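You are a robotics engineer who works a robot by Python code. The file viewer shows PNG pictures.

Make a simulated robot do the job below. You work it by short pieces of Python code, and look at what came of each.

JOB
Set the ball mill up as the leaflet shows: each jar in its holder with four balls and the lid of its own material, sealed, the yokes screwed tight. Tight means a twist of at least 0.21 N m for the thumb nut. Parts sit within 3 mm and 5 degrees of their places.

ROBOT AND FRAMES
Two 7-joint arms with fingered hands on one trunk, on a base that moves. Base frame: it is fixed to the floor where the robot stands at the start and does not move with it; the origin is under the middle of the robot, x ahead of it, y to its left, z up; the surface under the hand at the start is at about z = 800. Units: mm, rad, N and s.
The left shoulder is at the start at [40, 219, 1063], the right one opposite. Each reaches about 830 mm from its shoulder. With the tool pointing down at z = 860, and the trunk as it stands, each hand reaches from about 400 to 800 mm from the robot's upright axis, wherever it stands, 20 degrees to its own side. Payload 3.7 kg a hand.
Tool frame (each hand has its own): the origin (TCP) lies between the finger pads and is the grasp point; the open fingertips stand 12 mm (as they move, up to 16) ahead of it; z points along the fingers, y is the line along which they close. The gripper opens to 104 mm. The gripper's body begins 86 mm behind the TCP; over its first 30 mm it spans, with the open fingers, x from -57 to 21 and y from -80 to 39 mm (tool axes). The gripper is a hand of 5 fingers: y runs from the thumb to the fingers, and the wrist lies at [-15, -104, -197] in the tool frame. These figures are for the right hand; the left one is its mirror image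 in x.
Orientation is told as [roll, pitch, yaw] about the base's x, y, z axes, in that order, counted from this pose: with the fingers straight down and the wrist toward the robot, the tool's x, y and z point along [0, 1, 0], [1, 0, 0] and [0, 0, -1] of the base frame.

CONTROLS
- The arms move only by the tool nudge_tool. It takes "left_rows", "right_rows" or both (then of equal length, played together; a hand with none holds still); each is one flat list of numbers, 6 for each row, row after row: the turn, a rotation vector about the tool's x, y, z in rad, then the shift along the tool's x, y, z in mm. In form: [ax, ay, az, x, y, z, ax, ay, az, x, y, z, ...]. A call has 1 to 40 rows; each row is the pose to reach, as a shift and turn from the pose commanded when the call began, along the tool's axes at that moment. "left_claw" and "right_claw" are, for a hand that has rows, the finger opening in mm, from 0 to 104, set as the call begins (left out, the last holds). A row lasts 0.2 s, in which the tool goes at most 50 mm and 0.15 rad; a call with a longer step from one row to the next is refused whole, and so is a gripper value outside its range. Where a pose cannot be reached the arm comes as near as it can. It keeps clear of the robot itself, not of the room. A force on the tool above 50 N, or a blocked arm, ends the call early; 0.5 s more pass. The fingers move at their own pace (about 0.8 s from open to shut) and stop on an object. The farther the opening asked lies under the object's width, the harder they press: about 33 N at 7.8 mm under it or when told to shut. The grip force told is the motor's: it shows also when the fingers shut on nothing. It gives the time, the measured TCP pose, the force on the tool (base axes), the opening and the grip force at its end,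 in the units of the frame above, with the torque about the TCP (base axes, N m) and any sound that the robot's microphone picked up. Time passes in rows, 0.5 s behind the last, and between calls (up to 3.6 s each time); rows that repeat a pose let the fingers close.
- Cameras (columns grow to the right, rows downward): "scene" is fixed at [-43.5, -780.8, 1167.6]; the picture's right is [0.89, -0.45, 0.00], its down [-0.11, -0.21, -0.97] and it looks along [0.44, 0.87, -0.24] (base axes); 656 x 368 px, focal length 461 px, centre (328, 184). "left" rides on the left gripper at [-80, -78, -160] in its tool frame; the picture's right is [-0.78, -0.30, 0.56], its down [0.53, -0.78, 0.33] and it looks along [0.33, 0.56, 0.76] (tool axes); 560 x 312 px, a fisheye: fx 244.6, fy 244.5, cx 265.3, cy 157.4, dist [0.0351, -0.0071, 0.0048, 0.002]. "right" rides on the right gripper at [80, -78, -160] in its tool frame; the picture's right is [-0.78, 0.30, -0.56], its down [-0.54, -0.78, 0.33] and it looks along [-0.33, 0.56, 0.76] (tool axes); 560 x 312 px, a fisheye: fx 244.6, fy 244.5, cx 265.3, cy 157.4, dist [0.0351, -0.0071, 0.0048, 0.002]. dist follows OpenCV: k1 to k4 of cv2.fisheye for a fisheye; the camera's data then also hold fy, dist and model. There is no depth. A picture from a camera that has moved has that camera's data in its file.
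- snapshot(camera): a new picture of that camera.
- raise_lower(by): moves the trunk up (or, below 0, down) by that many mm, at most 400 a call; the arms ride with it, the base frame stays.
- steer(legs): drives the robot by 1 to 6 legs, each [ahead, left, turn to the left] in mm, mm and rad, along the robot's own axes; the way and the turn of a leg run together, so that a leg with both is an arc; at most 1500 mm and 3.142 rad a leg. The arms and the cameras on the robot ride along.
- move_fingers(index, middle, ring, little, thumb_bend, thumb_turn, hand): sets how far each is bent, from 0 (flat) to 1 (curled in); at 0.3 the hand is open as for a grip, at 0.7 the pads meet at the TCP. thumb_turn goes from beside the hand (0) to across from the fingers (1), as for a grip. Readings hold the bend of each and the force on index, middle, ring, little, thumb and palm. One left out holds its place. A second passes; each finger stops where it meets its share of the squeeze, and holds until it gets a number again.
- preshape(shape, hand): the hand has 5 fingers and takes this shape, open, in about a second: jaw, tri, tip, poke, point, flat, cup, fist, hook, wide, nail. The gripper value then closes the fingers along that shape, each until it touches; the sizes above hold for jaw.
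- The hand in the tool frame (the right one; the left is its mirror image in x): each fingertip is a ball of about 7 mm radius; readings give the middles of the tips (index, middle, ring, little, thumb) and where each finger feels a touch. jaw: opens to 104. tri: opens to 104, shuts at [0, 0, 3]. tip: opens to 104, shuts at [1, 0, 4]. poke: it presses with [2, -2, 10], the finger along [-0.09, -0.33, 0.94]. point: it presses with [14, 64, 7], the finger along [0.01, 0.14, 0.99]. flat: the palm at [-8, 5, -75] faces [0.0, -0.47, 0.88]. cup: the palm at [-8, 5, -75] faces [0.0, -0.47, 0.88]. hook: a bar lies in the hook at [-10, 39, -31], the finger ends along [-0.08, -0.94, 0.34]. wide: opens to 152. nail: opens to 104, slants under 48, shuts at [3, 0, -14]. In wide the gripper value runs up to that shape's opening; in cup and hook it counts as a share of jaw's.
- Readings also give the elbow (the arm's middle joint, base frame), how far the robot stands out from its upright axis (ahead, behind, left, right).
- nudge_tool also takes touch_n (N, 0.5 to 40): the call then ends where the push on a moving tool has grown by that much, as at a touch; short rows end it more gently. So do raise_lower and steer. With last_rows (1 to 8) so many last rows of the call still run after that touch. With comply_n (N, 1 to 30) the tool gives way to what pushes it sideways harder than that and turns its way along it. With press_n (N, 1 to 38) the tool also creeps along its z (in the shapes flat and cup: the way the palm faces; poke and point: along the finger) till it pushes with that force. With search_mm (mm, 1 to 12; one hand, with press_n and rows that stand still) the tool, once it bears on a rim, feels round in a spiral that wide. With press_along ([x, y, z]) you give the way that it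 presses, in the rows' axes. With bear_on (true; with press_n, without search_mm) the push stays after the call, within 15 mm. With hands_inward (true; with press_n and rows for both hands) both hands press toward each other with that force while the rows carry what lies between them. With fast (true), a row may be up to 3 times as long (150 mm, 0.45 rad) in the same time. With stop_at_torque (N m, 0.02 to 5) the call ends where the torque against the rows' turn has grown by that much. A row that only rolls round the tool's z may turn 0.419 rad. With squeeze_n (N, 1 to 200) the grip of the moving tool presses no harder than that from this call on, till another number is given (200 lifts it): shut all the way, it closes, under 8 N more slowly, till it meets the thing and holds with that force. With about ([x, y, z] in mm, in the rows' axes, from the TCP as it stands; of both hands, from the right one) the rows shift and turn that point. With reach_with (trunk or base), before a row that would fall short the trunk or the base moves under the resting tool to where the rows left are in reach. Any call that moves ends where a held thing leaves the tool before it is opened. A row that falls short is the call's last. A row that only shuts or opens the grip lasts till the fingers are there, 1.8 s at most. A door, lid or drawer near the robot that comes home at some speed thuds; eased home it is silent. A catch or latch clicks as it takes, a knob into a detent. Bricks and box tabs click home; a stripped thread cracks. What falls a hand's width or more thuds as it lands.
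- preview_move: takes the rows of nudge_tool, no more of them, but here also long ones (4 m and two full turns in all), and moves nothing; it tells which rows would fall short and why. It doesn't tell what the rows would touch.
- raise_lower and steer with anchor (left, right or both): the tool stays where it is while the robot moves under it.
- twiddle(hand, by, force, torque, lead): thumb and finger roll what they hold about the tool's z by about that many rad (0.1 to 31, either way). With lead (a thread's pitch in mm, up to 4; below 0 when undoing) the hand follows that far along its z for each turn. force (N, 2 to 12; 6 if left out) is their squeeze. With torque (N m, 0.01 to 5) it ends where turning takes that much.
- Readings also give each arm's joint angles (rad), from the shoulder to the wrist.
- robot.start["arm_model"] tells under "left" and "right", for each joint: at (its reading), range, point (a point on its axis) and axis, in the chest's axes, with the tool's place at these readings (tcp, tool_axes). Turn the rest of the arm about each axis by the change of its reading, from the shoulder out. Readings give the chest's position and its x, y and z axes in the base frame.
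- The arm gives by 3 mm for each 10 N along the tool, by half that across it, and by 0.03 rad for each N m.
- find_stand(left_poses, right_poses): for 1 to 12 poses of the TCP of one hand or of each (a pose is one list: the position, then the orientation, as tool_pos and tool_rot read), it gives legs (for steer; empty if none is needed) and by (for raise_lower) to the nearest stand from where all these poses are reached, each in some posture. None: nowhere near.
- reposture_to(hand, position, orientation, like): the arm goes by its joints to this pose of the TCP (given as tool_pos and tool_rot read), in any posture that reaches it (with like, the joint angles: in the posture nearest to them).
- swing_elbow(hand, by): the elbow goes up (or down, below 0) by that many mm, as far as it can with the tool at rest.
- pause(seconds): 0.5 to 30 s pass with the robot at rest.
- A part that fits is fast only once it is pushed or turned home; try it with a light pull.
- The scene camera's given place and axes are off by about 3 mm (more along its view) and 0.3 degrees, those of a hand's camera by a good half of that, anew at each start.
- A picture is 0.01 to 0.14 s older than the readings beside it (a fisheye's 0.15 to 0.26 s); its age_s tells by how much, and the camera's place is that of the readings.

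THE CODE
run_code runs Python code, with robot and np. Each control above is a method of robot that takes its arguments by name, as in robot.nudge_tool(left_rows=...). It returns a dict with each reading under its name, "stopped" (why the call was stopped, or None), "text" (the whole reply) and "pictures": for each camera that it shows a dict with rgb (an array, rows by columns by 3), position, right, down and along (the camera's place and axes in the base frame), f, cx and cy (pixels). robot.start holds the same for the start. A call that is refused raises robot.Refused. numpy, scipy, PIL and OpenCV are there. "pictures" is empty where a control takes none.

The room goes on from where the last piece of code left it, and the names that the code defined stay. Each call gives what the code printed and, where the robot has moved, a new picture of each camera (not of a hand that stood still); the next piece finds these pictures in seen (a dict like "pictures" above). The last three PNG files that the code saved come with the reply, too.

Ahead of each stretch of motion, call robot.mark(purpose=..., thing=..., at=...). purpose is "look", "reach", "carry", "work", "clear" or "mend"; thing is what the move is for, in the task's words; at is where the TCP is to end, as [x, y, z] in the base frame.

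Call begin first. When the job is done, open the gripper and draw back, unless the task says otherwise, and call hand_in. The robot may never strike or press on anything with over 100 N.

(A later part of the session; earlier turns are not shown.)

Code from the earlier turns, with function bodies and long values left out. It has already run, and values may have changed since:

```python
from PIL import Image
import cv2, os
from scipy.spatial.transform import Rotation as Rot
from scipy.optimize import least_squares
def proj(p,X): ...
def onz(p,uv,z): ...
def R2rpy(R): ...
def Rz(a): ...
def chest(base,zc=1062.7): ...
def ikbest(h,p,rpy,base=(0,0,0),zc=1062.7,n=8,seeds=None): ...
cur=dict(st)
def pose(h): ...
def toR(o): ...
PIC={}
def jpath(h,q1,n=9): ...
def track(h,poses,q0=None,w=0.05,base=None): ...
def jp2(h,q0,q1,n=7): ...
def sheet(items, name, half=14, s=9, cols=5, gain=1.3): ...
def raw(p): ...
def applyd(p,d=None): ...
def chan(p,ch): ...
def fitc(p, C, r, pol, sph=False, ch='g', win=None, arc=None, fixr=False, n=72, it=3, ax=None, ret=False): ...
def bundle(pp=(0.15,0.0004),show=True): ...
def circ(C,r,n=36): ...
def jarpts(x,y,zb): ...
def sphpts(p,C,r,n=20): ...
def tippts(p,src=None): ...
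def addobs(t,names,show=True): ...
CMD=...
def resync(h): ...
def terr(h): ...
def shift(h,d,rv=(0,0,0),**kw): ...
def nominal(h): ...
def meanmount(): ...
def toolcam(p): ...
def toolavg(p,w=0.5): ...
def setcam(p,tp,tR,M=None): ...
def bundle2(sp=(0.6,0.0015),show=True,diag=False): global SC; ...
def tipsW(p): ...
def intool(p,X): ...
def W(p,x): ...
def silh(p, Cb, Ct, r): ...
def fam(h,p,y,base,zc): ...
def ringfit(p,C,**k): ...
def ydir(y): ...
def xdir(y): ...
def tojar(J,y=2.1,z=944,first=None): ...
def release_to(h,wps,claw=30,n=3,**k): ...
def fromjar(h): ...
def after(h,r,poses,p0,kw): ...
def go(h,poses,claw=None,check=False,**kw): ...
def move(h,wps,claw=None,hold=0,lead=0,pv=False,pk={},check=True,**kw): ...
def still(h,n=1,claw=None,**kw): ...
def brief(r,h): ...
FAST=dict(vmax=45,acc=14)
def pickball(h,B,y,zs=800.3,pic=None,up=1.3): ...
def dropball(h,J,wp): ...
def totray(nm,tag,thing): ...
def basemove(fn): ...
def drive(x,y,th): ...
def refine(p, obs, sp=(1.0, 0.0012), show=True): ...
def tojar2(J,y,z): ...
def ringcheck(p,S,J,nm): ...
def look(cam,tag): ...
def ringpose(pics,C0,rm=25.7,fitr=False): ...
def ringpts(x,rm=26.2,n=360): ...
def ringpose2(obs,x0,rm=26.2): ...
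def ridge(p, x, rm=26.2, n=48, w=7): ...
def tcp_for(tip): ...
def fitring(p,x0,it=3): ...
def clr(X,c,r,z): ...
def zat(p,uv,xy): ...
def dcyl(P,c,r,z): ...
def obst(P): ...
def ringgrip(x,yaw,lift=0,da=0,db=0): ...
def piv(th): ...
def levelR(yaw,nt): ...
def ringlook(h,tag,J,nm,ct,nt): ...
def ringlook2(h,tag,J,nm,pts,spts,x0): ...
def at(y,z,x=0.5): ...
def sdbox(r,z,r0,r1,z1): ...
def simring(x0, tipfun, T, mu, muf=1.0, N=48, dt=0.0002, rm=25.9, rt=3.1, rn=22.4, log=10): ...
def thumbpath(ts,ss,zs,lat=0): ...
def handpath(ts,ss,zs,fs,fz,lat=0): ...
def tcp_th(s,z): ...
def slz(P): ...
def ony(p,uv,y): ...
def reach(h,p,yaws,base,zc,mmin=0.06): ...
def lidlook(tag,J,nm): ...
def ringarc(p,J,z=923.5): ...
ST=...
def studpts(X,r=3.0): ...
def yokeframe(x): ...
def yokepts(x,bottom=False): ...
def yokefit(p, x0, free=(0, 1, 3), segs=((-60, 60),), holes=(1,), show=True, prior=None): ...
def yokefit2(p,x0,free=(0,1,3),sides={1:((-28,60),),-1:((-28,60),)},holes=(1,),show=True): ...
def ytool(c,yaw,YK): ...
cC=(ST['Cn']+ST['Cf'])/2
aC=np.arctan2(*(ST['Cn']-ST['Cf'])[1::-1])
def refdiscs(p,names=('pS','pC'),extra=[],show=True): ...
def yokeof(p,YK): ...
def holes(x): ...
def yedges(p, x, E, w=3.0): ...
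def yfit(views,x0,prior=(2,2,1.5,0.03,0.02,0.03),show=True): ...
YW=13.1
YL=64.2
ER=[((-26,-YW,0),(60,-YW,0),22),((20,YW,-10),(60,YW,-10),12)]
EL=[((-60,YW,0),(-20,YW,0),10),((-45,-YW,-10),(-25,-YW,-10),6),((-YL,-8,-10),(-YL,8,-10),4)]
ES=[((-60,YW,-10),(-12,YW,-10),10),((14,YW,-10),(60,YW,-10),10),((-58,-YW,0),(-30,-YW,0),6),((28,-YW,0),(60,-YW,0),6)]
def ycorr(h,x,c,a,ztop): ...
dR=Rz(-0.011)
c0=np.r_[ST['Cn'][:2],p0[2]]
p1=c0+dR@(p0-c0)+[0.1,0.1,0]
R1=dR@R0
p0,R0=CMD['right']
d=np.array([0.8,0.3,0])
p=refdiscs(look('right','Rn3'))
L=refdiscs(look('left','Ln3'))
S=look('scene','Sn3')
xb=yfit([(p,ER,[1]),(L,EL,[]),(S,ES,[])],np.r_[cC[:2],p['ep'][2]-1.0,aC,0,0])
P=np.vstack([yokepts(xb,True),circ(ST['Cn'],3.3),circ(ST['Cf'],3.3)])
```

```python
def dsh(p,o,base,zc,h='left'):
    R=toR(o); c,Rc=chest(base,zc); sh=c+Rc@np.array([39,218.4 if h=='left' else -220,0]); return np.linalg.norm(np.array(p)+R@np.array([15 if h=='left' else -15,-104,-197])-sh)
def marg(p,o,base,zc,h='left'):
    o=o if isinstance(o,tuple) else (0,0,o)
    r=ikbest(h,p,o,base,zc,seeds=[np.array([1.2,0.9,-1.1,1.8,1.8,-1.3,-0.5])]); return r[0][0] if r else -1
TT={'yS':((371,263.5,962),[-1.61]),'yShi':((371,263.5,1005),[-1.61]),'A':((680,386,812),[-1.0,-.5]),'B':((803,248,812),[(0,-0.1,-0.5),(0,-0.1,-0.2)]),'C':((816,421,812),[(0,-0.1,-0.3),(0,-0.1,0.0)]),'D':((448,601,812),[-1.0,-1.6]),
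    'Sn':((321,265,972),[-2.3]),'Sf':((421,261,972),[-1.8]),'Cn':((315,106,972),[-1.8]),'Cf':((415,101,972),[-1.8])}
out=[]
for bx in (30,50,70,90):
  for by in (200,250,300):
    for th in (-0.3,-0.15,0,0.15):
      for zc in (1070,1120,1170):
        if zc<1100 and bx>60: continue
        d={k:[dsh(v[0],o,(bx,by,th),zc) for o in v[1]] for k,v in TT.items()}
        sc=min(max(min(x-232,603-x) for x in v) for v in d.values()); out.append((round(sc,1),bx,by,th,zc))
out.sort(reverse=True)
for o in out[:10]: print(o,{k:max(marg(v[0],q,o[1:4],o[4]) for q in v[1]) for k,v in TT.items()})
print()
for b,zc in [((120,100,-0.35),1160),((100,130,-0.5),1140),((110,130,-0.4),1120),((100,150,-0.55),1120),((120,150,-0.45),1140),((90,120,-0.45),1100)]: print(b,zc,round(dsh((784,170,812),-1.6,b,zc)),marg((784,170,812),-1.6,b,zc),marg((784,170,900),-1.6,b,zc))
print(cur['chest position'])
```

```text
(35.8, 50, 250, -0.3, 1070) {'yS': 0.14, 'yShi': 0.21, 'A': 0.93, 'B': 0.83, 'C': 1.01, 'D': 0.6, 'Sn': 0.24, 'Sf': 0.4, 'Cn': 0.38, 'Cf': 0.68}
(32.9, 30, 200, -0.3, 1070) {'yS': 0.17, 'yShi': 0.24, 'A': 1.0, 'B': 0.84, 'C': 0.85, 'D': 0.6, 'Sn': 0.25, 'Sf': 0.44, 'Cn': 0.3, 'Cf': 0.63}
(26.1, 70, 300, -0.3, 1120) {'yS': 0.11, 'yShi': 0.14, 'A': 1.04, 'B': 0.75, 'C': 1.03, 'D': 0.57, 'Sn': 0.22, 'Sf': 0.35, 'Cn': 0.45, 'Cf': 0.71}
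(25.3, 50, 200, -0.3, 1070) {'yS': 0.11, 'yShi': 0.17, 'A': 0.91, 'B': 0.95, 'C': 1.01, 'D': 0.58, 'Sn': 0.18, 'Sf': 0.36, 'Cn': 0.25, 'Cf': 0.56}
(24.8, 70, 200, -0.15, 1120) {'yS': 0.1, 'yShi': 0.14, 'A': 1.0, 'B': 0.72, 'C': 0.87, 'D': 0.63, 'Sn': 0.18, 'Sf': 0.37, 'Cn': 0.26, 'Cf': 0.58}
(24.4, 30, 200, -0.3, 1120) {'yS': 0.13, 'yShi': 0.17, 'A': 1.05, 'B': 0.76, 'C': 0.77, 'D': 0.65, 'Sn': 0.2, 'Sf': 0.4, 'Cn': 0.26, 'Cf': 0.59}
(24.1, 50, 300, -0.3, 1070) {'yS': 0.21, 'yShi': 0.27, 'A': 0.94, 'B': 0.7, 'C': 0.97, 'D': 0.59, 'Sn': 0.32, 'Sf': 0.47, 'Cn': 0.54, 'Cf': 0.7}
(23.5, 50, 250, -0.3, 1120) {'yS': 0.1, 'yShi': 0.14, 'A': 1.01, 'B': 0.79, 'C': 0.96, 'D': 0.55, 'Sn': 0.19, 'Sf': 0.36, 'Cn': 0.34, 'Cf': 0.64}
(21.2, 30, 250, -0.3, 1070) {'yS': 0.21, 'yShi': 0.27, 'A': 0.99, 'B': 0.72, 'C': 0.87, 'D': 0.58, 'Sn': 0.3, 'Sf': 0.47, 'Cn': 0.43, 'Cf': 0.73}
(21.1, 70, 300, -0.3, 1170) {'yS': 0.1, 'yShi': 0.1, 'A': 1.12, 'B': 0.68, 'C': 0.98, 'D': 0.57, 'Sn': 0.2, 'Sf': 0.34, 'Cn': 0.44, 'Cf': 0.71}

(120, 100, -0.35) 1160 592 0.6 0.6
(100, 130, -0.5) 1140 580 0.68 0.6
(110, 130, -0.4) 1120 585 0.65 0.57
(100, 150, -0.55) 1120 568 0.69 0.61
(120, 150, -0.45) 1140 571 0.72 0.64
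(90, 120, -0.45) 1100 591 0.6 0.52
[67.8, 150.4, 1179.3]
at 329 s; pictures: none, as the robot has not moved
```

```python
N=(65,285,-0.3); Yst=(80,120,-0.62); b0=cur['robot x, y, heading']
def ride(p,R,a,b):
    dR=Rz(b[2]-a[2]); return np.r_[b[:2],0]+dR@(np.array(p,float)-np.r_[a[:2],0]),dR@R
for tp,o in [((430,-70,1050),(0,0,1.2)),((440,-80,1030),(0,-0.3,1.1)),((430,-90,1000),(0,-0.45,1.1)),((420,-60,1040),(0,-0.3,1.0))]:
    q=dict(PIC['Rn3']); setcam(q,np.array(tp,float),toR(o)); print(tp,o,q['position'].round(0),{k:proj(q,ST[k]).round(0).tolist() for k in ST})
    a,A=ride(tp,toR(o),N,b0); print('   now',a.round(0),R2rpy(A).round(2),'at Y',ride(tp,toR(o),N,Yst)[0].round(0))
    p0,R0=CMD['right']; move('right',[((p0[0],p0[1],1000),R0),((p0[0]+5,p0[1]-30,1020),R0),(a,A)],pv=True,pk=FAST)
print(dsh((784,170,812),-1.6,Yst,1179),marg((784,170,812),-1.6,Yst,1179),{k:max(marg(v[0],q,N,1179) for q in v[1]) for k,v in TT.items()},{k:max(marg(v[0],q,N,1130) for q in v[1]) for k,v in TT.items()})
```

```text
(430, -70, 1050) (0, 0, 1.2) [ 328. -117. 1211.] {'Cn': [148.0, 49.0], 'Cf': [220.0, 77.0], 'Sn': [181.0, -13.0], 'Sf': [234.0, 11.0]}
   now [ 450. -186. 1050.] [0.   0.   1.25] at Y [ 315. -332. 1050.]
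11 rows: every row is in reach
right fingertips at the last pose, as now bent (base frame): [[445.0, -170.0, 1044.0], [461.0, -175.0, 1044.0], [471.0, -200.0, 1113.0], [482.0, -205.0, 1118.0], [442.0, -207.0, 1045.0]]
(440, -80, 1030) (0, -0.3, 1.1) [ 314. -155. 1160.] {'Cn': [114.0, 58.0], 'Cf': [188.0, 85.0], 'Sn': [138.0, 9.0], 'Sf': [189.0, 32.0]}
   now [ 460. -195. 1030.] [-0.   -0.3   1.15] at Y [ 321. -344. 1030.]
11 rows: every row is in reach
right fingertips at the last pose, as now bent (base frame): [[457.0, -179.0, 1029.0], [473.0, -186.0, 1029.0], [472.0, -230.0, 1089.0], [482.0, -237.0, 1094.0], [452.0, -214.0, 1020.0]]
(430, -90, 1000) (0, -0.45, 1.1) [ 296. -181. 1110.] {'Cn': [124.0, 50.0], 'Cf': [195.0, 81.0], 'Sn': [140.0, 14.0], 'Sf': [188.0, 39.0]}
   now [ 451. -206. 1000.] [ 0.   -0.45  1.15] at Y [ 309. -351. 1000.]
11 rows: every row is in reach
right fingertips at the last pose, as now bent (base frame): [[448.0, -190.0, 1002.0], [463.0, -196.0, 1002.0], [459.0, -248.0, 1055.0], [469.0, -256.0, 1059.0], [443.0, -223.0, 987.0]]
(420, -60, 1040) (0, -0.3, 1.0) [ 287. -122. 1170.] {'Cn': [110.0, 82.0], 'Cf': [188.0, 102.0], 'Sn': [126.0, 19.0], 'Sf': [180.0, 39.0]}
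   now [ 439. -176. 1040.] [ 0.   -0.3   1.05] at Y [ 308. -319. 1040.]
11 rows: every row is in reach
right fingertips at the last pose, as now bent (base frame): [[438.0, -160.0, 1039.0], [453.0, -168.0, 1039.0], [448.0, -212.0, 1099.0], [457.0, -220.0, 1104.0], [429.0, -195.0, 1030.0]]
589.7264780892161 0.63 {'yS': 0.09, 'yShi': 0.09, 'A': 1.13, 'B': 0.67, 'C': 0.93, 'D': 0.52, 'Sn': 0.19, 'Sf': 0.33, 'Cn': 0.4, 'Cf': 0.68} {'yS': 0.09, 'yShi': 0.12, 'A': 1.05, 'B': 0.76, 'C': 1.03, 'D': 0.59, 'Sn': 0.2, 'Sf': 0.34, 'Cn': 0.41, 'Cf': 0.69}
at 329 s; pictures: scene
```

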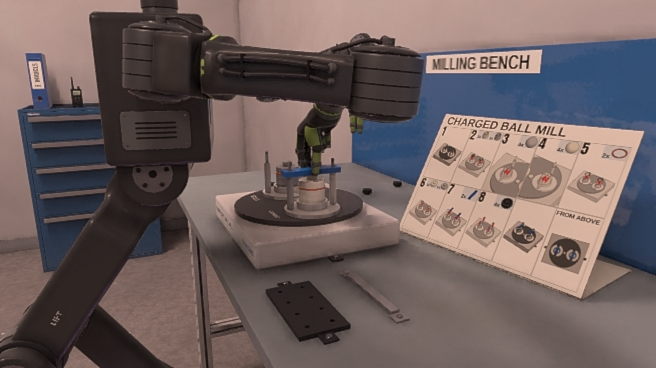

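```python
a,A=ride((430,-75,1040),toR((0,-0.35,1.0)),N,b0)
robot.mark(purpose='clear',thing='first yoke',at=a.tolist())
r=still('right',1,claw=42)
p0,R0=CMD['right']
r=move('right',[((p0[0],p0[1],1000),R0),((p0[0]+5,p0[1]-30,1020),R0),(a,A)],pk=FAST)
S=look('scene','So2'); L=refdiscs(look('left','Lo2'))
ES2=[((-60,YW,-10),(60,YW,-10),20),((-58,-YW,0),(-30,-YW,0),6),((0,-YW,0),(40,-YW,0),8)]; EL2=[((-40,YW,0),(40,YW,0),16),((-45,-YW,-10),(45,-YW,-10),16),((-YL,-8,-10),(-YL,8,-10),4)]
xb=yfit([(L,EL2,[]),(S,ES2,[])],np.r_[cC[:2],960.5,aC,0,0]); print(holes(xb).round(1))
sheet([('Lo2',xb[:3],'',yokepts(xb,True),40),('So2',xb[:3],'',None,35)],'a.png',half=36,s=10,cols=3)
```

```text
t 331.1 stop  | right [364.2, 103.6, 962.7] [-0.013, -0.013, 1.536] F [-0.2, 0.6, 0.0] T [-0.02, -0.01, 0.02] w 42.5 g 0.1
   ff [0.0, 0.0, 0.0, 0.1, 0.0, 0.1] q [1.466, 0.543, -1.529, 2.145, 1.614, -0.958, -0.23] elb [282.6, -285.6, 1151.6]
   >> right_mean force: [-0.04, -0.02, 0.11] / right joints allow a turn about the tool's z of: [2.618, -3.142]
   err [-3.6 -3.3  0.3] [-0.003  0.008  0.007] 1 rows
t 334.5 stop  | right [450.3, -190.3, 1039.3] [0.007, -0.351, 1.052] F [1.1, 0.0, 0.3] T [-0.01, 0.02, 0.01] w 42.5 g 0.1
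   ff [0.1, 0.0, 0.0, 0.0, 0.0, 0.0] q [1.3, 1.239, -1.204, 1.735, 2.3, -1.054, -1.004] elb [88.7, -387.5, 1157.1]
   >> right joints allow a turn about the tool's z of: [3.491, -2.443]
   err [ 0.3  0.2 -0.7] [0.004 0.005 0.002] 11 rows
refined [ 561.3  248.4 1026.4] d [-0.5  0.1 -0.6] [-0.     -0.0001 -0.0007] res [[-0.1, 0.1], [0.1, -0.1]]
yoke [364.963 103.35  961.441   3.104  -0.023   0.005] edges px [(16, 0.25), (16, 0.27), (4, -0.0), (20, 0.26), (6, 0.46), (8, 0.48)] holes px []
[[315.1 105.4 951.2]
 [415.  101.7 951.7]]
at 335 s; pictures: scene, right, a.png
```

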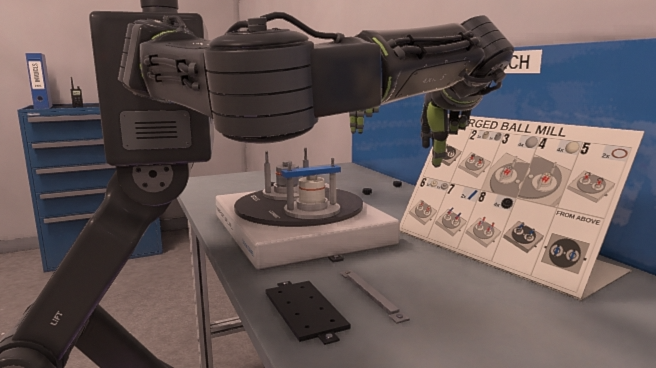

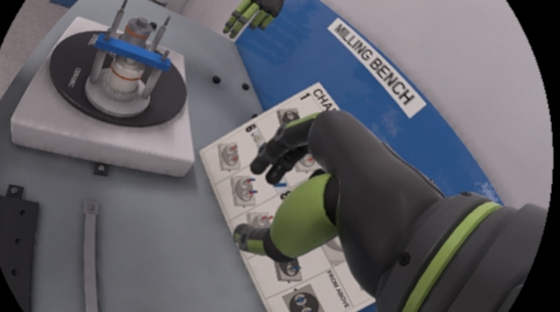

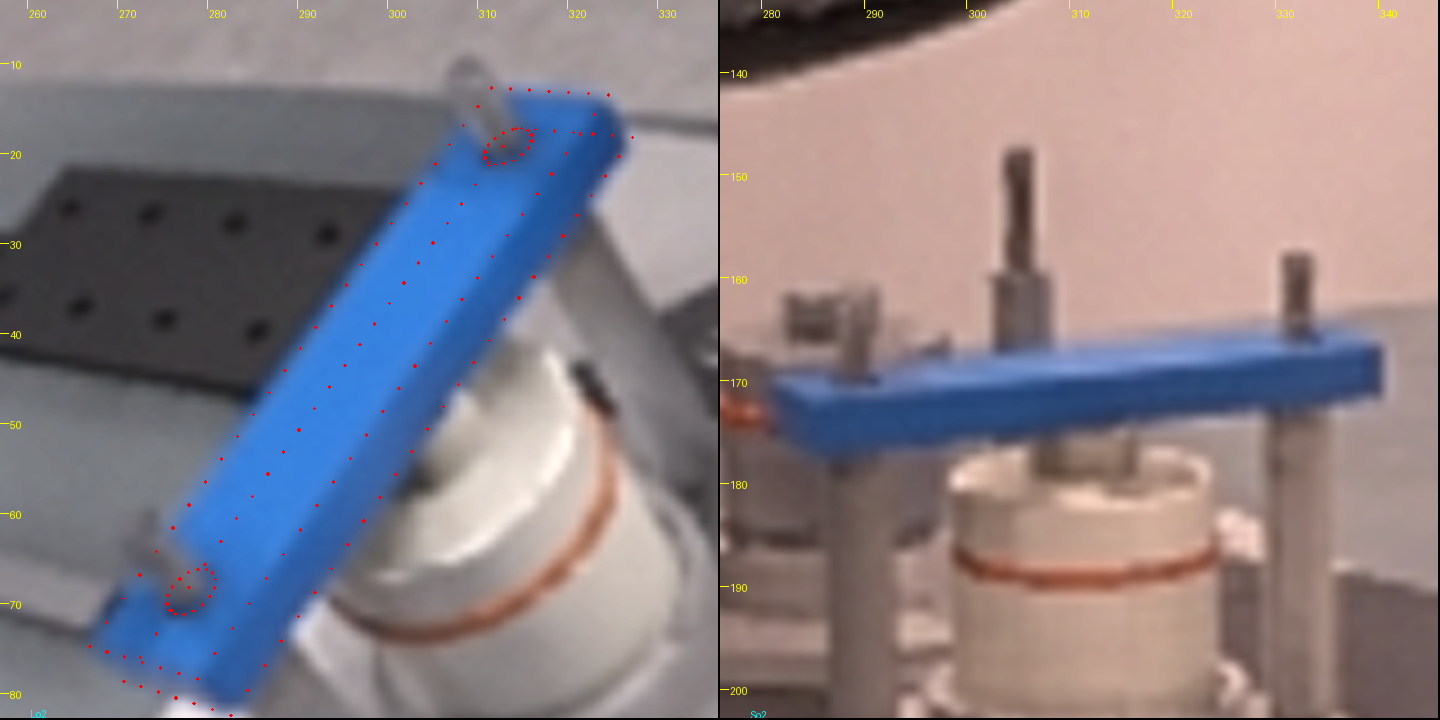

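```python
def legto(x,y,th):
    b=np.array(cur['robot x, y, heading']); d=Rz(-b[2])[:2,:2]@(np.array([x,y])-b[:2]); t=th-b[2]
    V=np.eye(2) if abs(t)<1e-4 else np.array([[np.sin(t)/t,-(1-np.cos(t))/t],[(1-np.cos(t))/t,np.sin(t)/t]])
    a=np.linalg.solve(V,d); return [float(a[0]),float(a[1]),float(t)]
robot.mark(purpose='reach',thing='second yoke',at=[784,169.7,812.5])
r=basemove(lambda:robot.steer(legs=[legto(*Yst)],anchor='left')); resync('left'); brief(r,'left')
Y2=np.array([784,169.7,810.3])
move('left',[((700,200,960),None),((Y2[0],Y2[1],880),-1.597),((Y2[0],Y2[1],810),-1.597)],pv=True)
```

```text
left [560.0, 248.1, 1027.2] [-0.001, 0.002, -2.104] [ 0.002 -0.001  0.373] [0.8, 0.6, -0.8]
right [312.3, -336.6, 1038.7] [0.007, -0.351, 0.682] [0.006 0.003 0.009] [0.4, -0.8, 0.0]
stop None base [ 78.5   118.3    -0.625] chest [78.8, 118.6, 1182.1] []
t 338.2 stop  | left [560.0, 248.1, 1027.2] [-0.001, 0.002, -2.104] F [0.8, 0.6, -0.8] T [0.04, -0.01, -0.06] w 67.1 g 0.0
   ff [0.0, 0.0, 0.0, 0.1, 0.1, 0.0] q [1.018, 1.674, -0.918, 1.878, 2.264, -1.45, -1.269] elb [417.9, 533.8, 1200.8]
11 rows: every row is in reach
left fingertips at the last pose, as now bent (base frame): [[775.0, 130.0, 806.0], [793.0, 129.0, 806.0], [810.0, 176.0, 865.0], [821.0, 177.0, 872.0], [786.0, 211.0, 807.0]]
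at 338 s; pictures: scene, right
```

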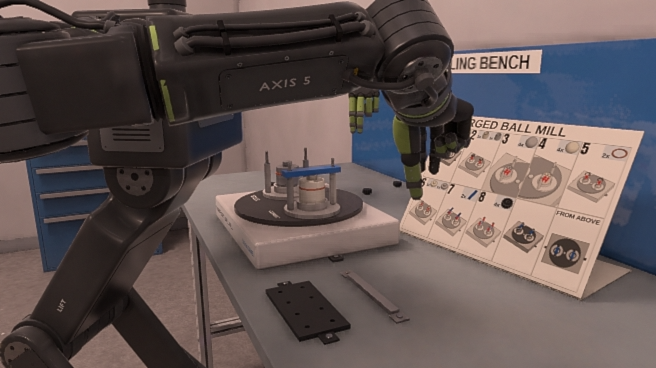

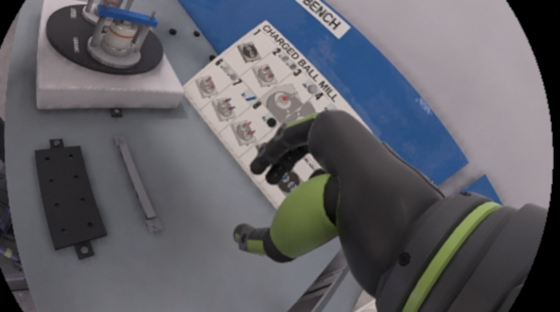

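```python
r=move('left',[((700,200,960),None),((Y2[0]-2,Y2[1],885),-1.597),((Y2[0]-1,Y2[1]-1,842),-1.597)],claw=44,pk=dict(vmax=42,acc=12,vend=8))
p=look('left','Lc1')
ELh=[((-26,YW,0),(60,YW,0),22),((20,-YW,-10),(60,-YW,-10),12)]
x0=np.r_[Y2,np.pi-0.026,0,0]
x=yfit([(p,ELh,[1])],x0,prior=(4,4,0.3,0.05,0.002,0.002)); print(intool(p,x[:3]).round(1),x[3]-np.pi-np.pi/2,R2rpy(p['eR']))
Image.fromarray(p['rgb']).resize((1120,624),Image.BICUBIC).save('b.png')
sheet([('Lc1',x[:3]-[20,0,0],'',yokepts(x,True),65)],'a.png',half=45,s=10,gain=1.3)
```

```text
t 341.0 stop  | left [784.3, 169.3, 842.1] [-0.003, -0.002, -1.6] F [-0.2, 0.0, -1.0] T [0.0, -0.01, 0.0] w 43.9 g 0.0
   ff [0.0, 0.0, 0.0, 0.0, 0.1, 0.0] q [1.014, 0.929, -0.956, 0.78, 1.873, -1.255, -1.351] elb [527.4, 368.1, 1085.4]
   >> left joints allow a turn about the tool's z of: [0.175, -3.316]
   err [1.3 0.6 0.1] [-0.002  0.003 -0.003] 12 rows
yoke [784.176 170.091 810.274   3.121  -0.      0.   ] edges px [(22, -0.08), (12, -0.07)] holes px [0.04 0.07]
[ 0.5 -0.5 32.2] -1.5912945793138613 [-0.00316314 -0.00206726 -1.60131934]
at 341 s; pictures: scene, left, b.png, a.png
```

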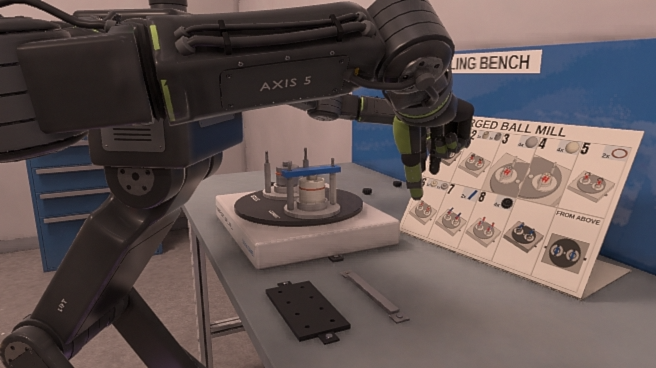

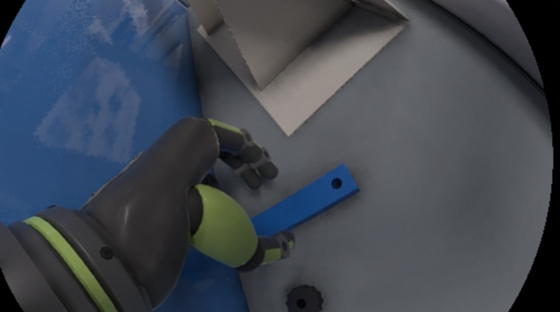

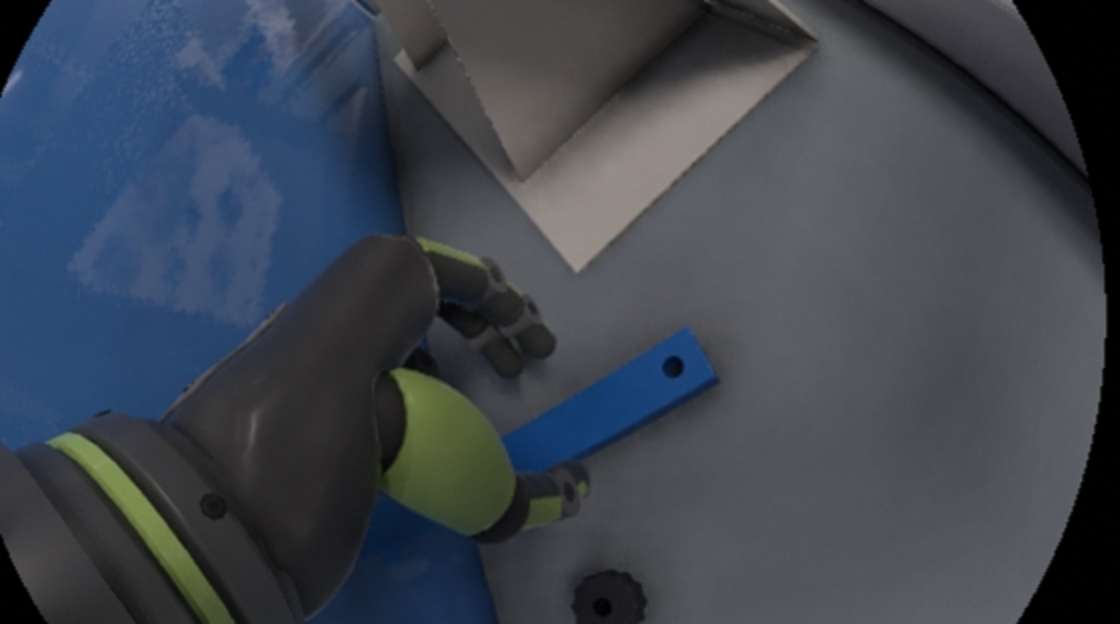

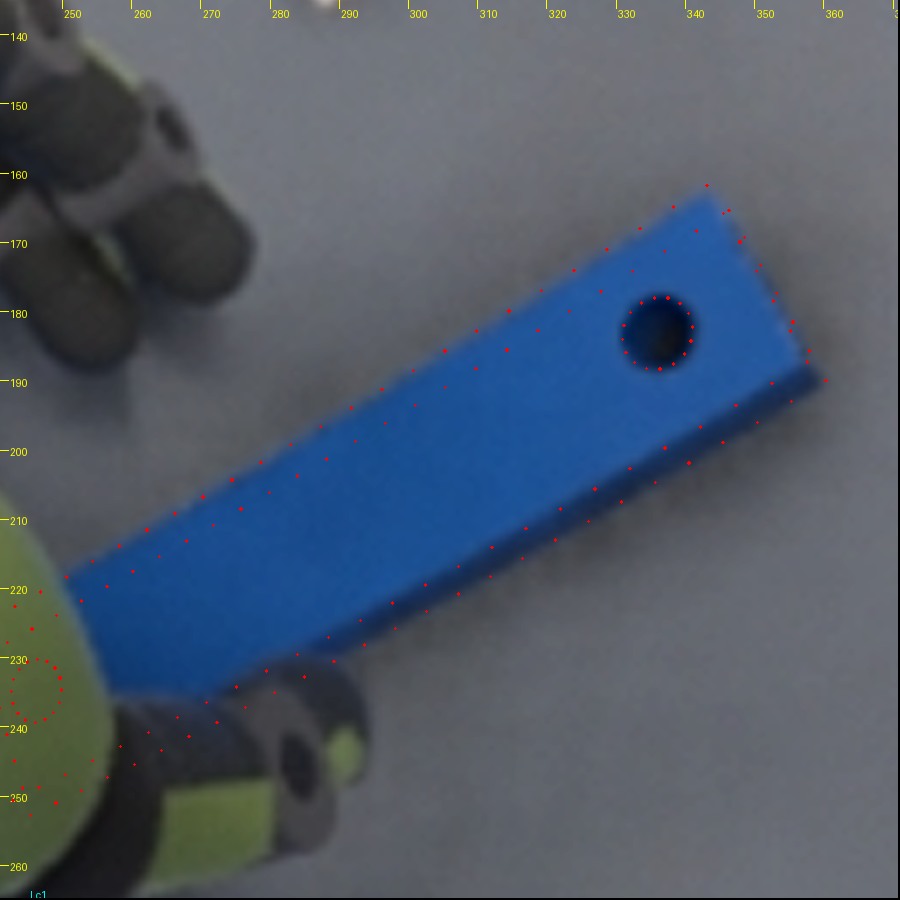

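```python
p0,R0=CMD['left']; R1=Rz(0.008)@R0
r=go('left',[(p0+[0.5,0,-z],R1) for z in (4,9,14,19,23,26,28,29.3,30.5,31.7,33)],touch_n=1.5)
r=still('left',2,claw=10,squeeze_n=10)
p=look('left','Lc2'); x=yfit([(p,ELh,[1])],x,prior=(4,4,0.3,0.05,0.002,0.002)); print(intool(p,x[:3]).round(1),x[3]-np.pi-np.pi/2,R2rpy(p['eR']),p['ep'])
c,R=yokeframe(x); YK2=(intool(p,c),p['eR'].T@R)
sheet([('Lc2',x[:3]-[20,0,0],'',yokepts(x,True),65)],'a.png',half=45,s=10,gain=1.3)
```

```text
t 343.8 stop stopped in row 11 (left hand): the force on the tool changed by as muc | left [783.6, 170.2, 811.1] [-0.005, -0.001, -1.592] F [-0.5, 0.1, 1.1] T [-0.04, 0.0, -0.01] w 43.9 g 0.1
   ff [0.9, 0.1, 0.0, 0.1, 0.0, 0.1] q [0.977, 0.878, -0.941, 0.693, 1.873, -1.227, -1.417] elb [525.0, 357.5, 1072.8]
   >> left_touch: [[-13.0, 30.3, 12.4], -, -, -, -] / left joints allow a turn about the tool's z of: [0.175, -3.316]
   err [0.1 1.5 2.1] [-0.001  0.005 -0.003] 11 rows
t 345.3 stop  | left [783.7, 170.4, 811.0] [-0.003, 0.0, -1.592] F [-0.9, 1.1, 0.7] T [0.05, -0.04, -0.02] w 22.8 g 9.9
   ff [4.0, 4.4, 0.1, 0.0, 10.0, 0.0] q [0.979, 0.88, -0.941, 0.695, 1.871, -1.227, -1.415] elb [525.0, 357.5, 1072.8]
   >> left_mean force: [0.05, -0.1, 1.24] / left_touch: [[-8.3, 11.3, 3.2], [8.7, 12.2, 4.8], -, -, [-0.8, -14.0, 4.5]] / left joints allow a turn about the tool's z of: [0.175, -3.316]
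   err [ 0.2  1.7 -0.1] [ 0.     0.003 -0.003] 2 rows
yoke [783.868 171.647 810.272   3.122  -0.      0.   ] edges px [(21, -0.07), (12, 0.04)] holes px [0.07 0.14]
[-0.4 -1.7  0.4] -1.590846603817389 [-0.00404273  0.00099156 -1.5920205 ] [784.22835414 169.97419827 810.70209297]
at 345 s; pictures: scene, left, a.png
```

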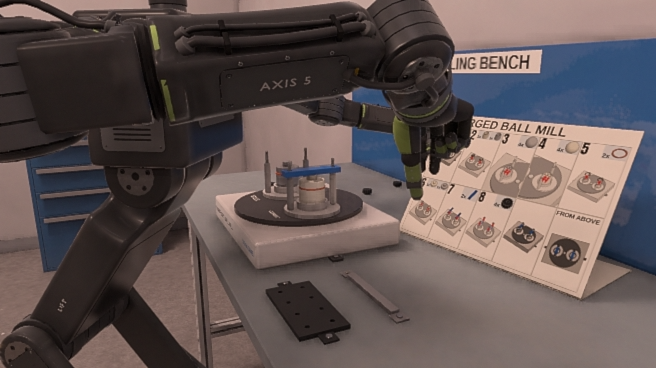

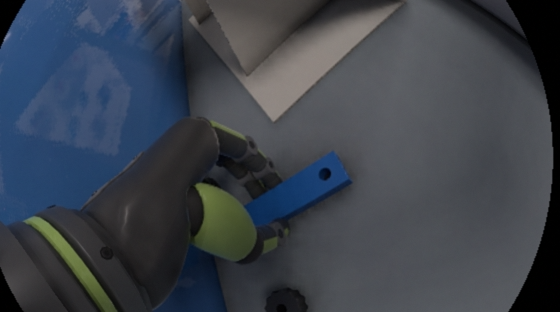

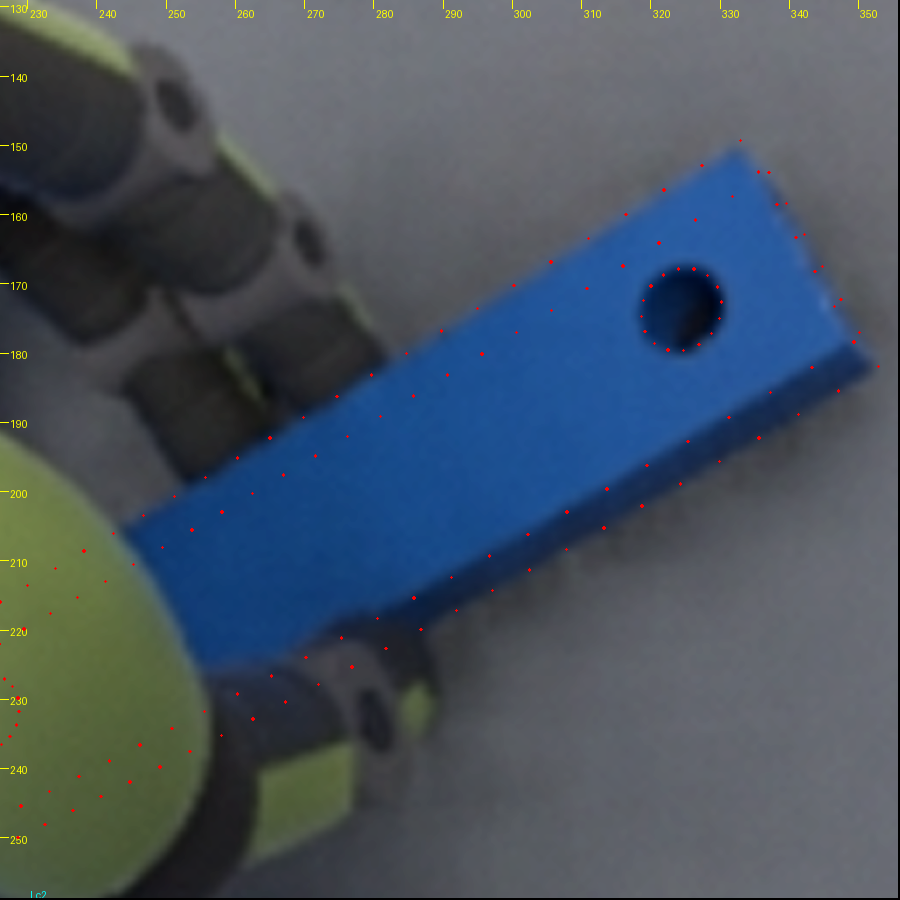

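```python
cS=(ST['Sn']+ST['Sf'])/2; aS=np.arctan2(*(ST['Sn']-ST['Sf'])[1::-1])
YK2=(np.array([-0.3,-1.2,1.3]),YK2[1])
tp,tR=ytool(np.r_[cS[:2],996],aS,YK2); print(tp,R2rpy(tR))
robot.mark(purpose='carry',thing='second yoke',at=[371,263.5,962])
p0,R0=CMD['left']
r=move('left',[(p0+[-3,2,60],R0),((660,215,980),None),((510,255,1022),tR)],pk=dict(vmax=42,acc=12))
r=basemove(lambda:robot.steer(legs=[legto(*N)],anchor='left')); resync('left'); CMD['left']=(CMD['left'][0],tR); brief(r,'left')
move('left',[(tp+[12,0,26],tR),(tp+[0,0,10],tR),(tp,tR),(tp-[0,0,38],tR)],pv=True)
```

```text
[371.25440941 262.23725231 997.29789017] [-0.00406868  0.00073177 -1.61294729]
t 348.4 stop  | left [512.7, 254.0, 1020.2] [0.0, 0.0, -1.61] F [-0.4, 0.4, -1.3] T [0.0, 0.03, 0.03] w 22.4 g 10.0
   ff [4.2, 4.2, 0.0, 0.1, 8.4, 0.0] q [0.948, 2.039, -1.018, 2.231, 2.292, -0.956, -0.944] elb [327.8, 566.0, 1263.0]
   >> left_touch: [[-8.5, 12.0, 4.0], [9.0, 11.7, 5.0], -, -, [-0.1, -13.7, 2.9]] / left joints allow a turn about the tool's z of: [1.571, -0.698]
   err [ 2.7 -1.  -1.8] [-0.001 -0.004  0.003] 13 rows
left [511.9, 251.8, 1019.0] [0.004, 0.003, -1.604] [ 0.003 -0.008 -0.325] [1.0, 0.5, -1.4]
right [433.3, -74.6, 1038.0] [0.008, -0.352, 1.015] [0.006 0.005 0.009] [-0.2, -0.6, -0.5]
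stop None base [ 64.7   277.8    -0.291] chest [65.3, 280.5, 1180.9] ['left_touch: [[-9.1, 11.7, 4.4], [8.7, 12.9, 3.9], -, -, [-0.6, -14.1, 3.3]]']
t 352.4 stop  | left [511.9, 251.8, 1019.0] [0.004, 0.003, -1.604] F [1.0, 0.5, -1.4] T [0.0, 0.01, -0.01] w 22.1 g 10.4
   ff [4.0, 4.7, 0.1, 0.0, 8.6, 0.0] q [1.138, 0.733, -0.876, 1.918, 1.55, -1.414, -0.26] elb [439.0, 607.1, 1090.3]
   >> left_touch: [[-9.1, 11.7, 4.4], [8.7, 12.9, 3.9], -, -, [-0.6, -14.1, 3.3]]
8 rows: every row is in reach
left fingertips at the last pose, as now bent (base frame): [[361.0, 245.0, 955.0], [379.0, 244.0, 955.0], [395.0, 265.0, 1024.0], [407.0, 266.0, 1030.0], [371.0, 281.0, 957.0]]
at 352 s; pictures: scene, right, left
```

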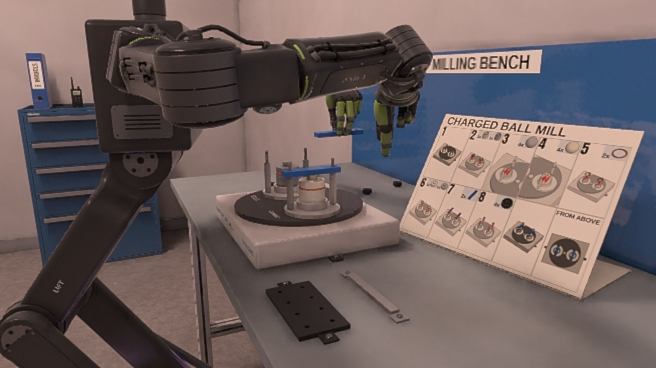

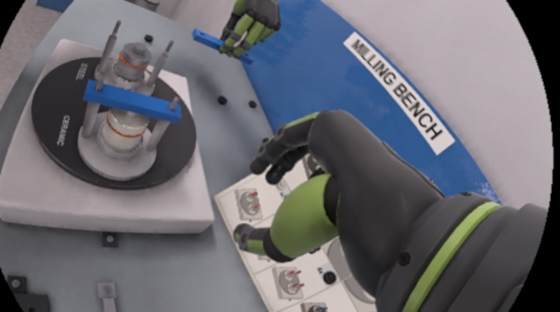

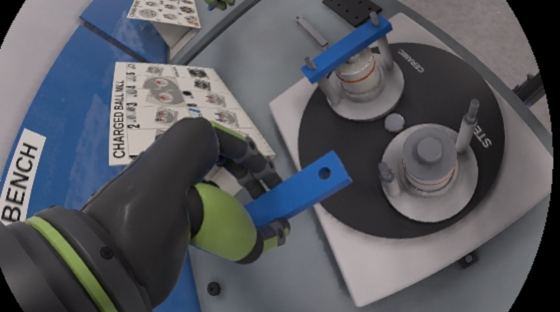

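```python
Rp=look('right','Rpark'); 
t=tp+[-0.5,-0.5,1.5]
r=move('left',[(t+[14,0,22],tR),(t+[0,0,10],tR),(t,tR)],pk=dict(vmax=35,acc=12,vend=7))
p=refdiscs(look('left','Ld1')); Rq=look('right','Rd1'); S=look('scene','Sd1')
x0=yokeof(p,YK2); print(x0.round(3))
P=np.vstack([yokepts(x0,True),circ(ST['Sn'],3.3),circ(ST['Sf'],3.3)])
sheet([('Ld1',x0[:3]+[-20,0,0],'',P,60),('Rd1',x0[:3],'',P,40),('Sd1',x0[:3],'',P,35)],'a.png',half=30,s=10,cols=3)
sheet([('Rpark',ST[k]-[0,0,8],k,circ(ST[k],3.3),12) for k in ST],'b.png',half=12,s=15,cols=4,gain=1.5)
```

```text
t 355.1 stop  | left [369.0, 261.5, 998.3] [0.004, 0.003, -1.604] F [0.1, -0.7, -1.5] T [0.0, 0.0, 0.07] w 22.1 g 10.2
   ff [4.1, 4.6, 0.1, 0.1, 8.6, 0.0] q [1.031, 0.805, -0.908, 2.44, 1.396, -1.374, 0.171] elb [424.4, 628.0, 1075.6]
   >> left_touch: [[-8.9, 11.9, 3.8], [8.9, 11.9, 4.2], -, -, [0.1, -13.9, 2.5]] / left joints allow a turn about the tool's z of: [3.665, -0.175]
   err [-1.8 -0.2 -0.5] [ 0.002 -0.008  0.009] 8 rows
refined [368.7 261.1 997.8] d [-0.3 -0.8 -0.5] [-0.0001  0.0001  0.0005] res [[0.0, -0.1], [-0.0, 0.1]]
[368.44  262.263 996.514   3.11   -0.002   0.008]
at 355 s; pictures: scene, left, a.png, b.png
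```

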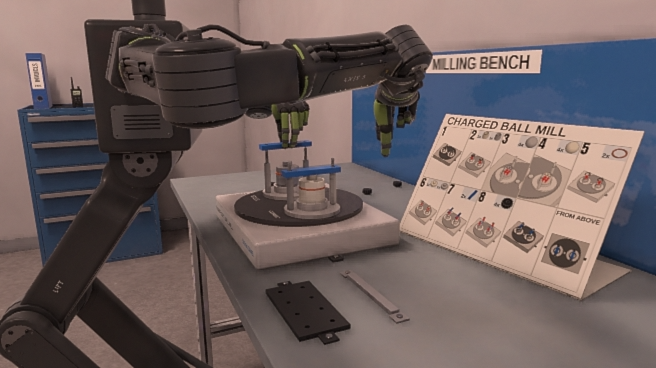

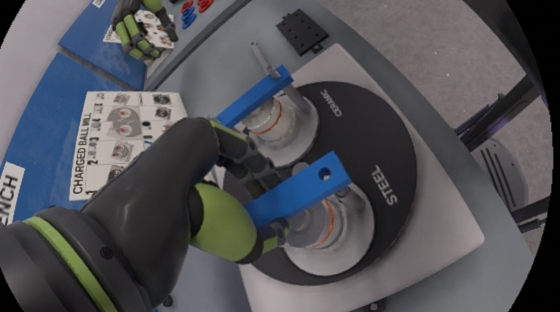

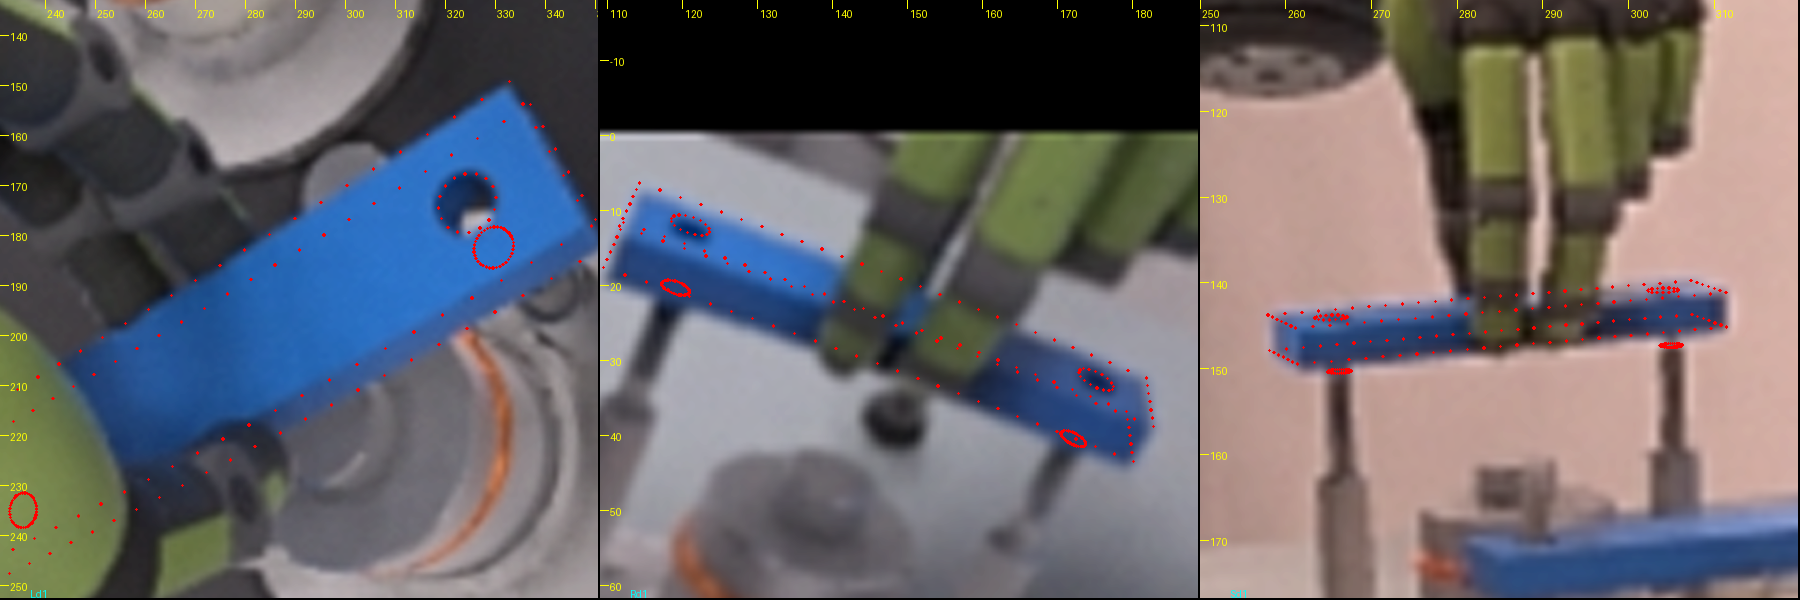

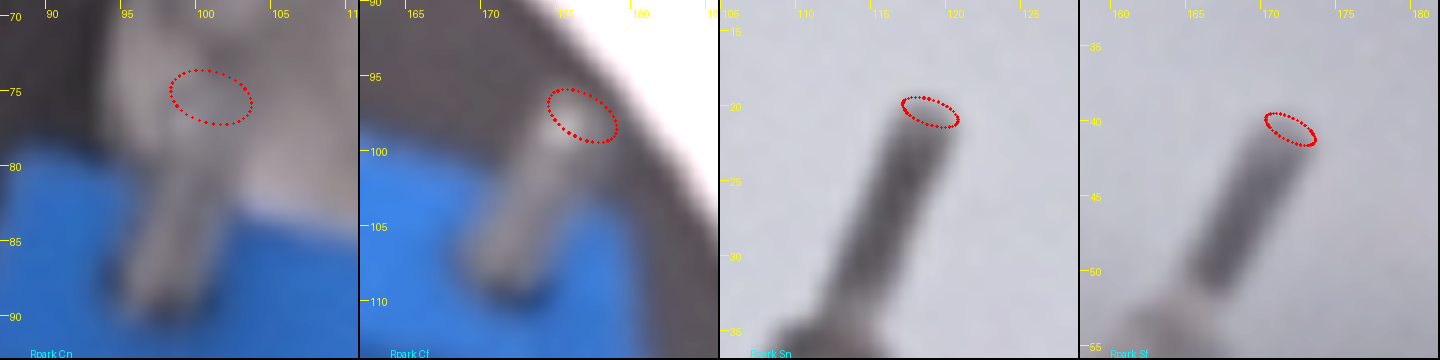

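```python
RL=[(ST['Sn'],(119.0,21.0),0.4),(ST['Sf'],(171.4,41.0),0.4),(ST['Cf'],(175.7,98.3),0.4)]
refdiscs(PIC['Rpark'],names=('pC',),extra=RL)
def rpark(tag):
    q=look('right',tag); a=PIC['Rpark']
    # follow small shifts of the resting hand by matching the picture of the fixed housing
    g=lambda p:cv2.cvtColor(p['rgb'],cv2.COLOR_RGB2GRAY).astype(np.float32)
    obs=[]
    for (u,v) in ((60,215),(205,222),(110,238),(62,135),(120,172),(25,100)):
        A=g(a)[v-14:v+14,u-14:u+14];B=g(q)[v-14:v+14,u-14:u+14]; Wm=np.eye(2,3,dtype=np.float32)
        try: cc,Wm=cv2.findTransformECC(A,B,Wm,cv2.MOTION_TRANSLATION,(3,50,1e-4),None,3)
        except cv2.error: continue
        if cc>0.9: obs.append((onz(a,(u,v),850),np.array([u,v])+Wm[:,2],0.1))
    X=np.array([o[0] for o in obs]);U=np.array([o[1] for o in obs])
    def f(x): setcam(q,a['ep']+x[:3],Rot.from_rotvec(x[3:]*0.002).as_matrix()@a['eR']); return np.r_[x/2,((proj(q,X)-U)/0.15).ravel()]
    s=least_squares(f,np.zeros(6),loss='soft_l1'); f(s.x); print('park shift',len(obs),s.x.round(2)); return q
Rq=rpark('Rd1'); p=PIC['Ld1']; S=PIC['Sd1']
ERp=[((-60,-YW,0),(-30,-YW,0),6),((25,-YW,0),(60,-YW,0),8),((-60,YW,-10),(-22,YW,-10),8),((22,YW,-10),(60,YW,-10),8)]
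ES3=[((-60,YW,-10),(-30,YW,-10),8),((20,YW,-10),(60,YW,-10),10),((-58,-YW,0),(-35,-YW,0),6),((28,-YW,0),(60,-YW,0),6)]
xb=yfit([(p,ELh,[1]),(Rq,ERp,[1,-1]),(S,ES3,[])],x0); print(holes(xb).round(1),ST['Sn'],ST['Sf'])
xc=yfit([(p,ELh,[1]),(S,ES3,[])],x0); print(holes(xc).round(1))
P=np.vstack([yokepts(xb,True),circ(ST['Sn'],3.3),circ(ST['Sf'],3.3)])
sheet([('Ld1',x0[:3]+[-20,0,0],'',P,60),('Rd1',x0[:3],'',P,40),('Sd1',x0[:3],'',P,35)],'a.png',half=30,s=10,cols=3)
```

```text
refined [ 432.6  -74.6 1039.3] d [-0.3 -1.2  1.2] [ 0.0001  0.0004 -0.    ] res [[0.0, -0.1], [0.5, -0.1], [0.9, -0.4], [-0.2, 0.1]]
park shift 6 [ 0.2   0.28  0.95 -2.41  0.87 -0.16]
yoke [369.051 261.607 995.648   3.114  -0.025   0.01 ] edges px [(21, 0.03), (12, 0.2), (6, -0.06), (8, -0.05), (8, 0.21), (8, 0.25), (8, -0.14), (10, 0.01), (6, -0.49), (6, 0.05)] holes px [ 0.06  0.32 -0.04  0.45 -0.31  0.42]
[[319.2 263.2 985.1]
 [419.1 260.5 986.2]] [321.  265.5 980.5] [421.  261.4 980.5]
yoke [369.005 261.653 995.516   3.113  -0.011   0.006] edges px [(21, 0.02), (12, 0.19), (8, -0.2), (10, 0.09), (6, -0.38), (6, 0.08)] holes px [0.11 0.34]
[[319.1 263.2 985.2]
 [419.  260.3 985.8]]
at 355 s; pictures: a.png
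```

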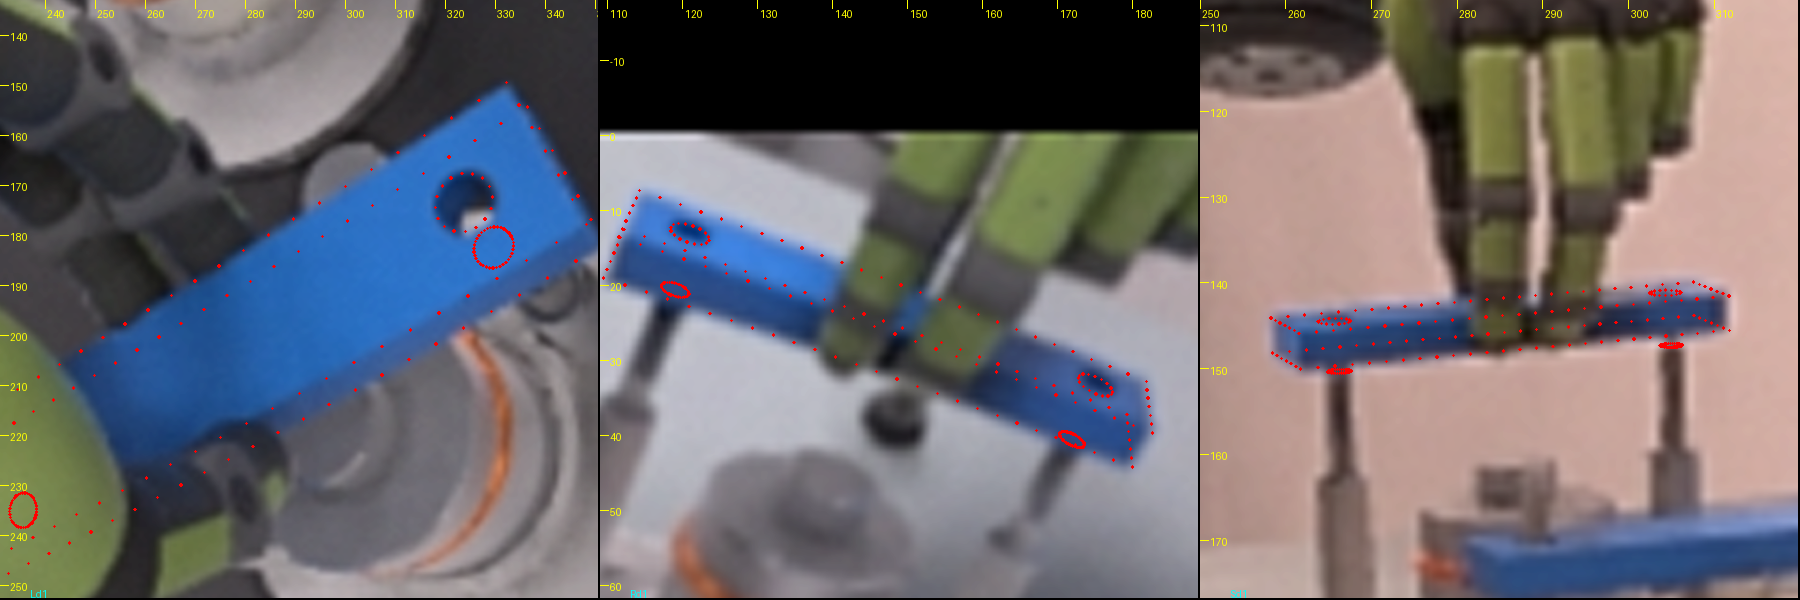

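```python
xm=xb.copy(); xm[4]=-0.008; xm[5]=0.007
tp,tR=ycorr('left',xm,cS,aS,992.6); print(tp-CMD['left'][0],R2rpy(tR))
r=move('left',[(tp,tR)],pk=dict(vmax=3,acc=3))
p=refdiscs(look('left','Ld2')); Rq=rpark('Rd2'); S=look('scene','Sd2')
xb=yfit([(p,ELh,[1]),(Rq,ERp,[1,-1]),(S,ES3,[])],np.r_[cS[:2],992.6,aS,0,0]); print(holes(xb).round(1),ST['Sn'],ST['Sf'])
P=np.vstack([yokepts(xb,True),circ(ST['Sn'],3.3),circ(ST['Sf'],3.3)])
sheet([('Ld2',holes(xb)[0],'',P,25),('Rd2',xb[:3],'',P,40),('Sd2',xb[:3],'',P,35)],'a.png',half=30,s=10,cols=3)
```

```text
[ 1.97380017  1.84381479 -3.06173525] [-0.01094964 -0.0073709  -1.62654924]
t 355.9 stop  | left [371.8, 262.8, 996.1] [-0.002, -0.006, -1.61] F [0.4, 0.5, -0.1] T [-0.02, 0.04, 0.0] w 22.1 g 9.7
   ff [3.9, 4.6, 0.0, 0.1, 8.7, 0.1] q [1.014, 0.822, -0.902, 2.429, 1.407, -1.354, 0.136] elb [420.3, 631.4, 1070.9]
   >> left_touch: [[-9.5, 11.6, 3.4], [8.9, 12.2, 3.8], -, -, [0.5, -14.1, 2.7]] / left joints allow a turn about the tool's z of: [3.665, -0.175]
   err [-0.9 -0.8  0.4] [ 0.001 -0.009  0.017] 2 rows
refined [371.9 263.  994.8] d [-0.2 -0.2 -0.9] [-0.     0.     0.001] res [[0.1, -0.1], [-0.1, 0.1]]
park shift 6 [ 0.2   0.26  0.83 -2.02  0.82 -0.21]
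yoke [372.191 263.464 992.483   3.107  -0.014   0.005] edges px [(21, -0.02), (12, 0.21), (6, -0.05), (8, -0.08), (8, 0.29), (8, 0.23), (8, -0.09), (10, -0.05), (6, -0.19), (6, -0.1)] holes px [ 0.05  0.27 -0.06  0.38 -0.34  0.29]
[[322.3 265.3 982.2]
 [422.2 261.9 982.7]] [321.  265.5 980.5] [421.  261.4 980.5]
at 356 s; pictures: scene, left, a.png
```

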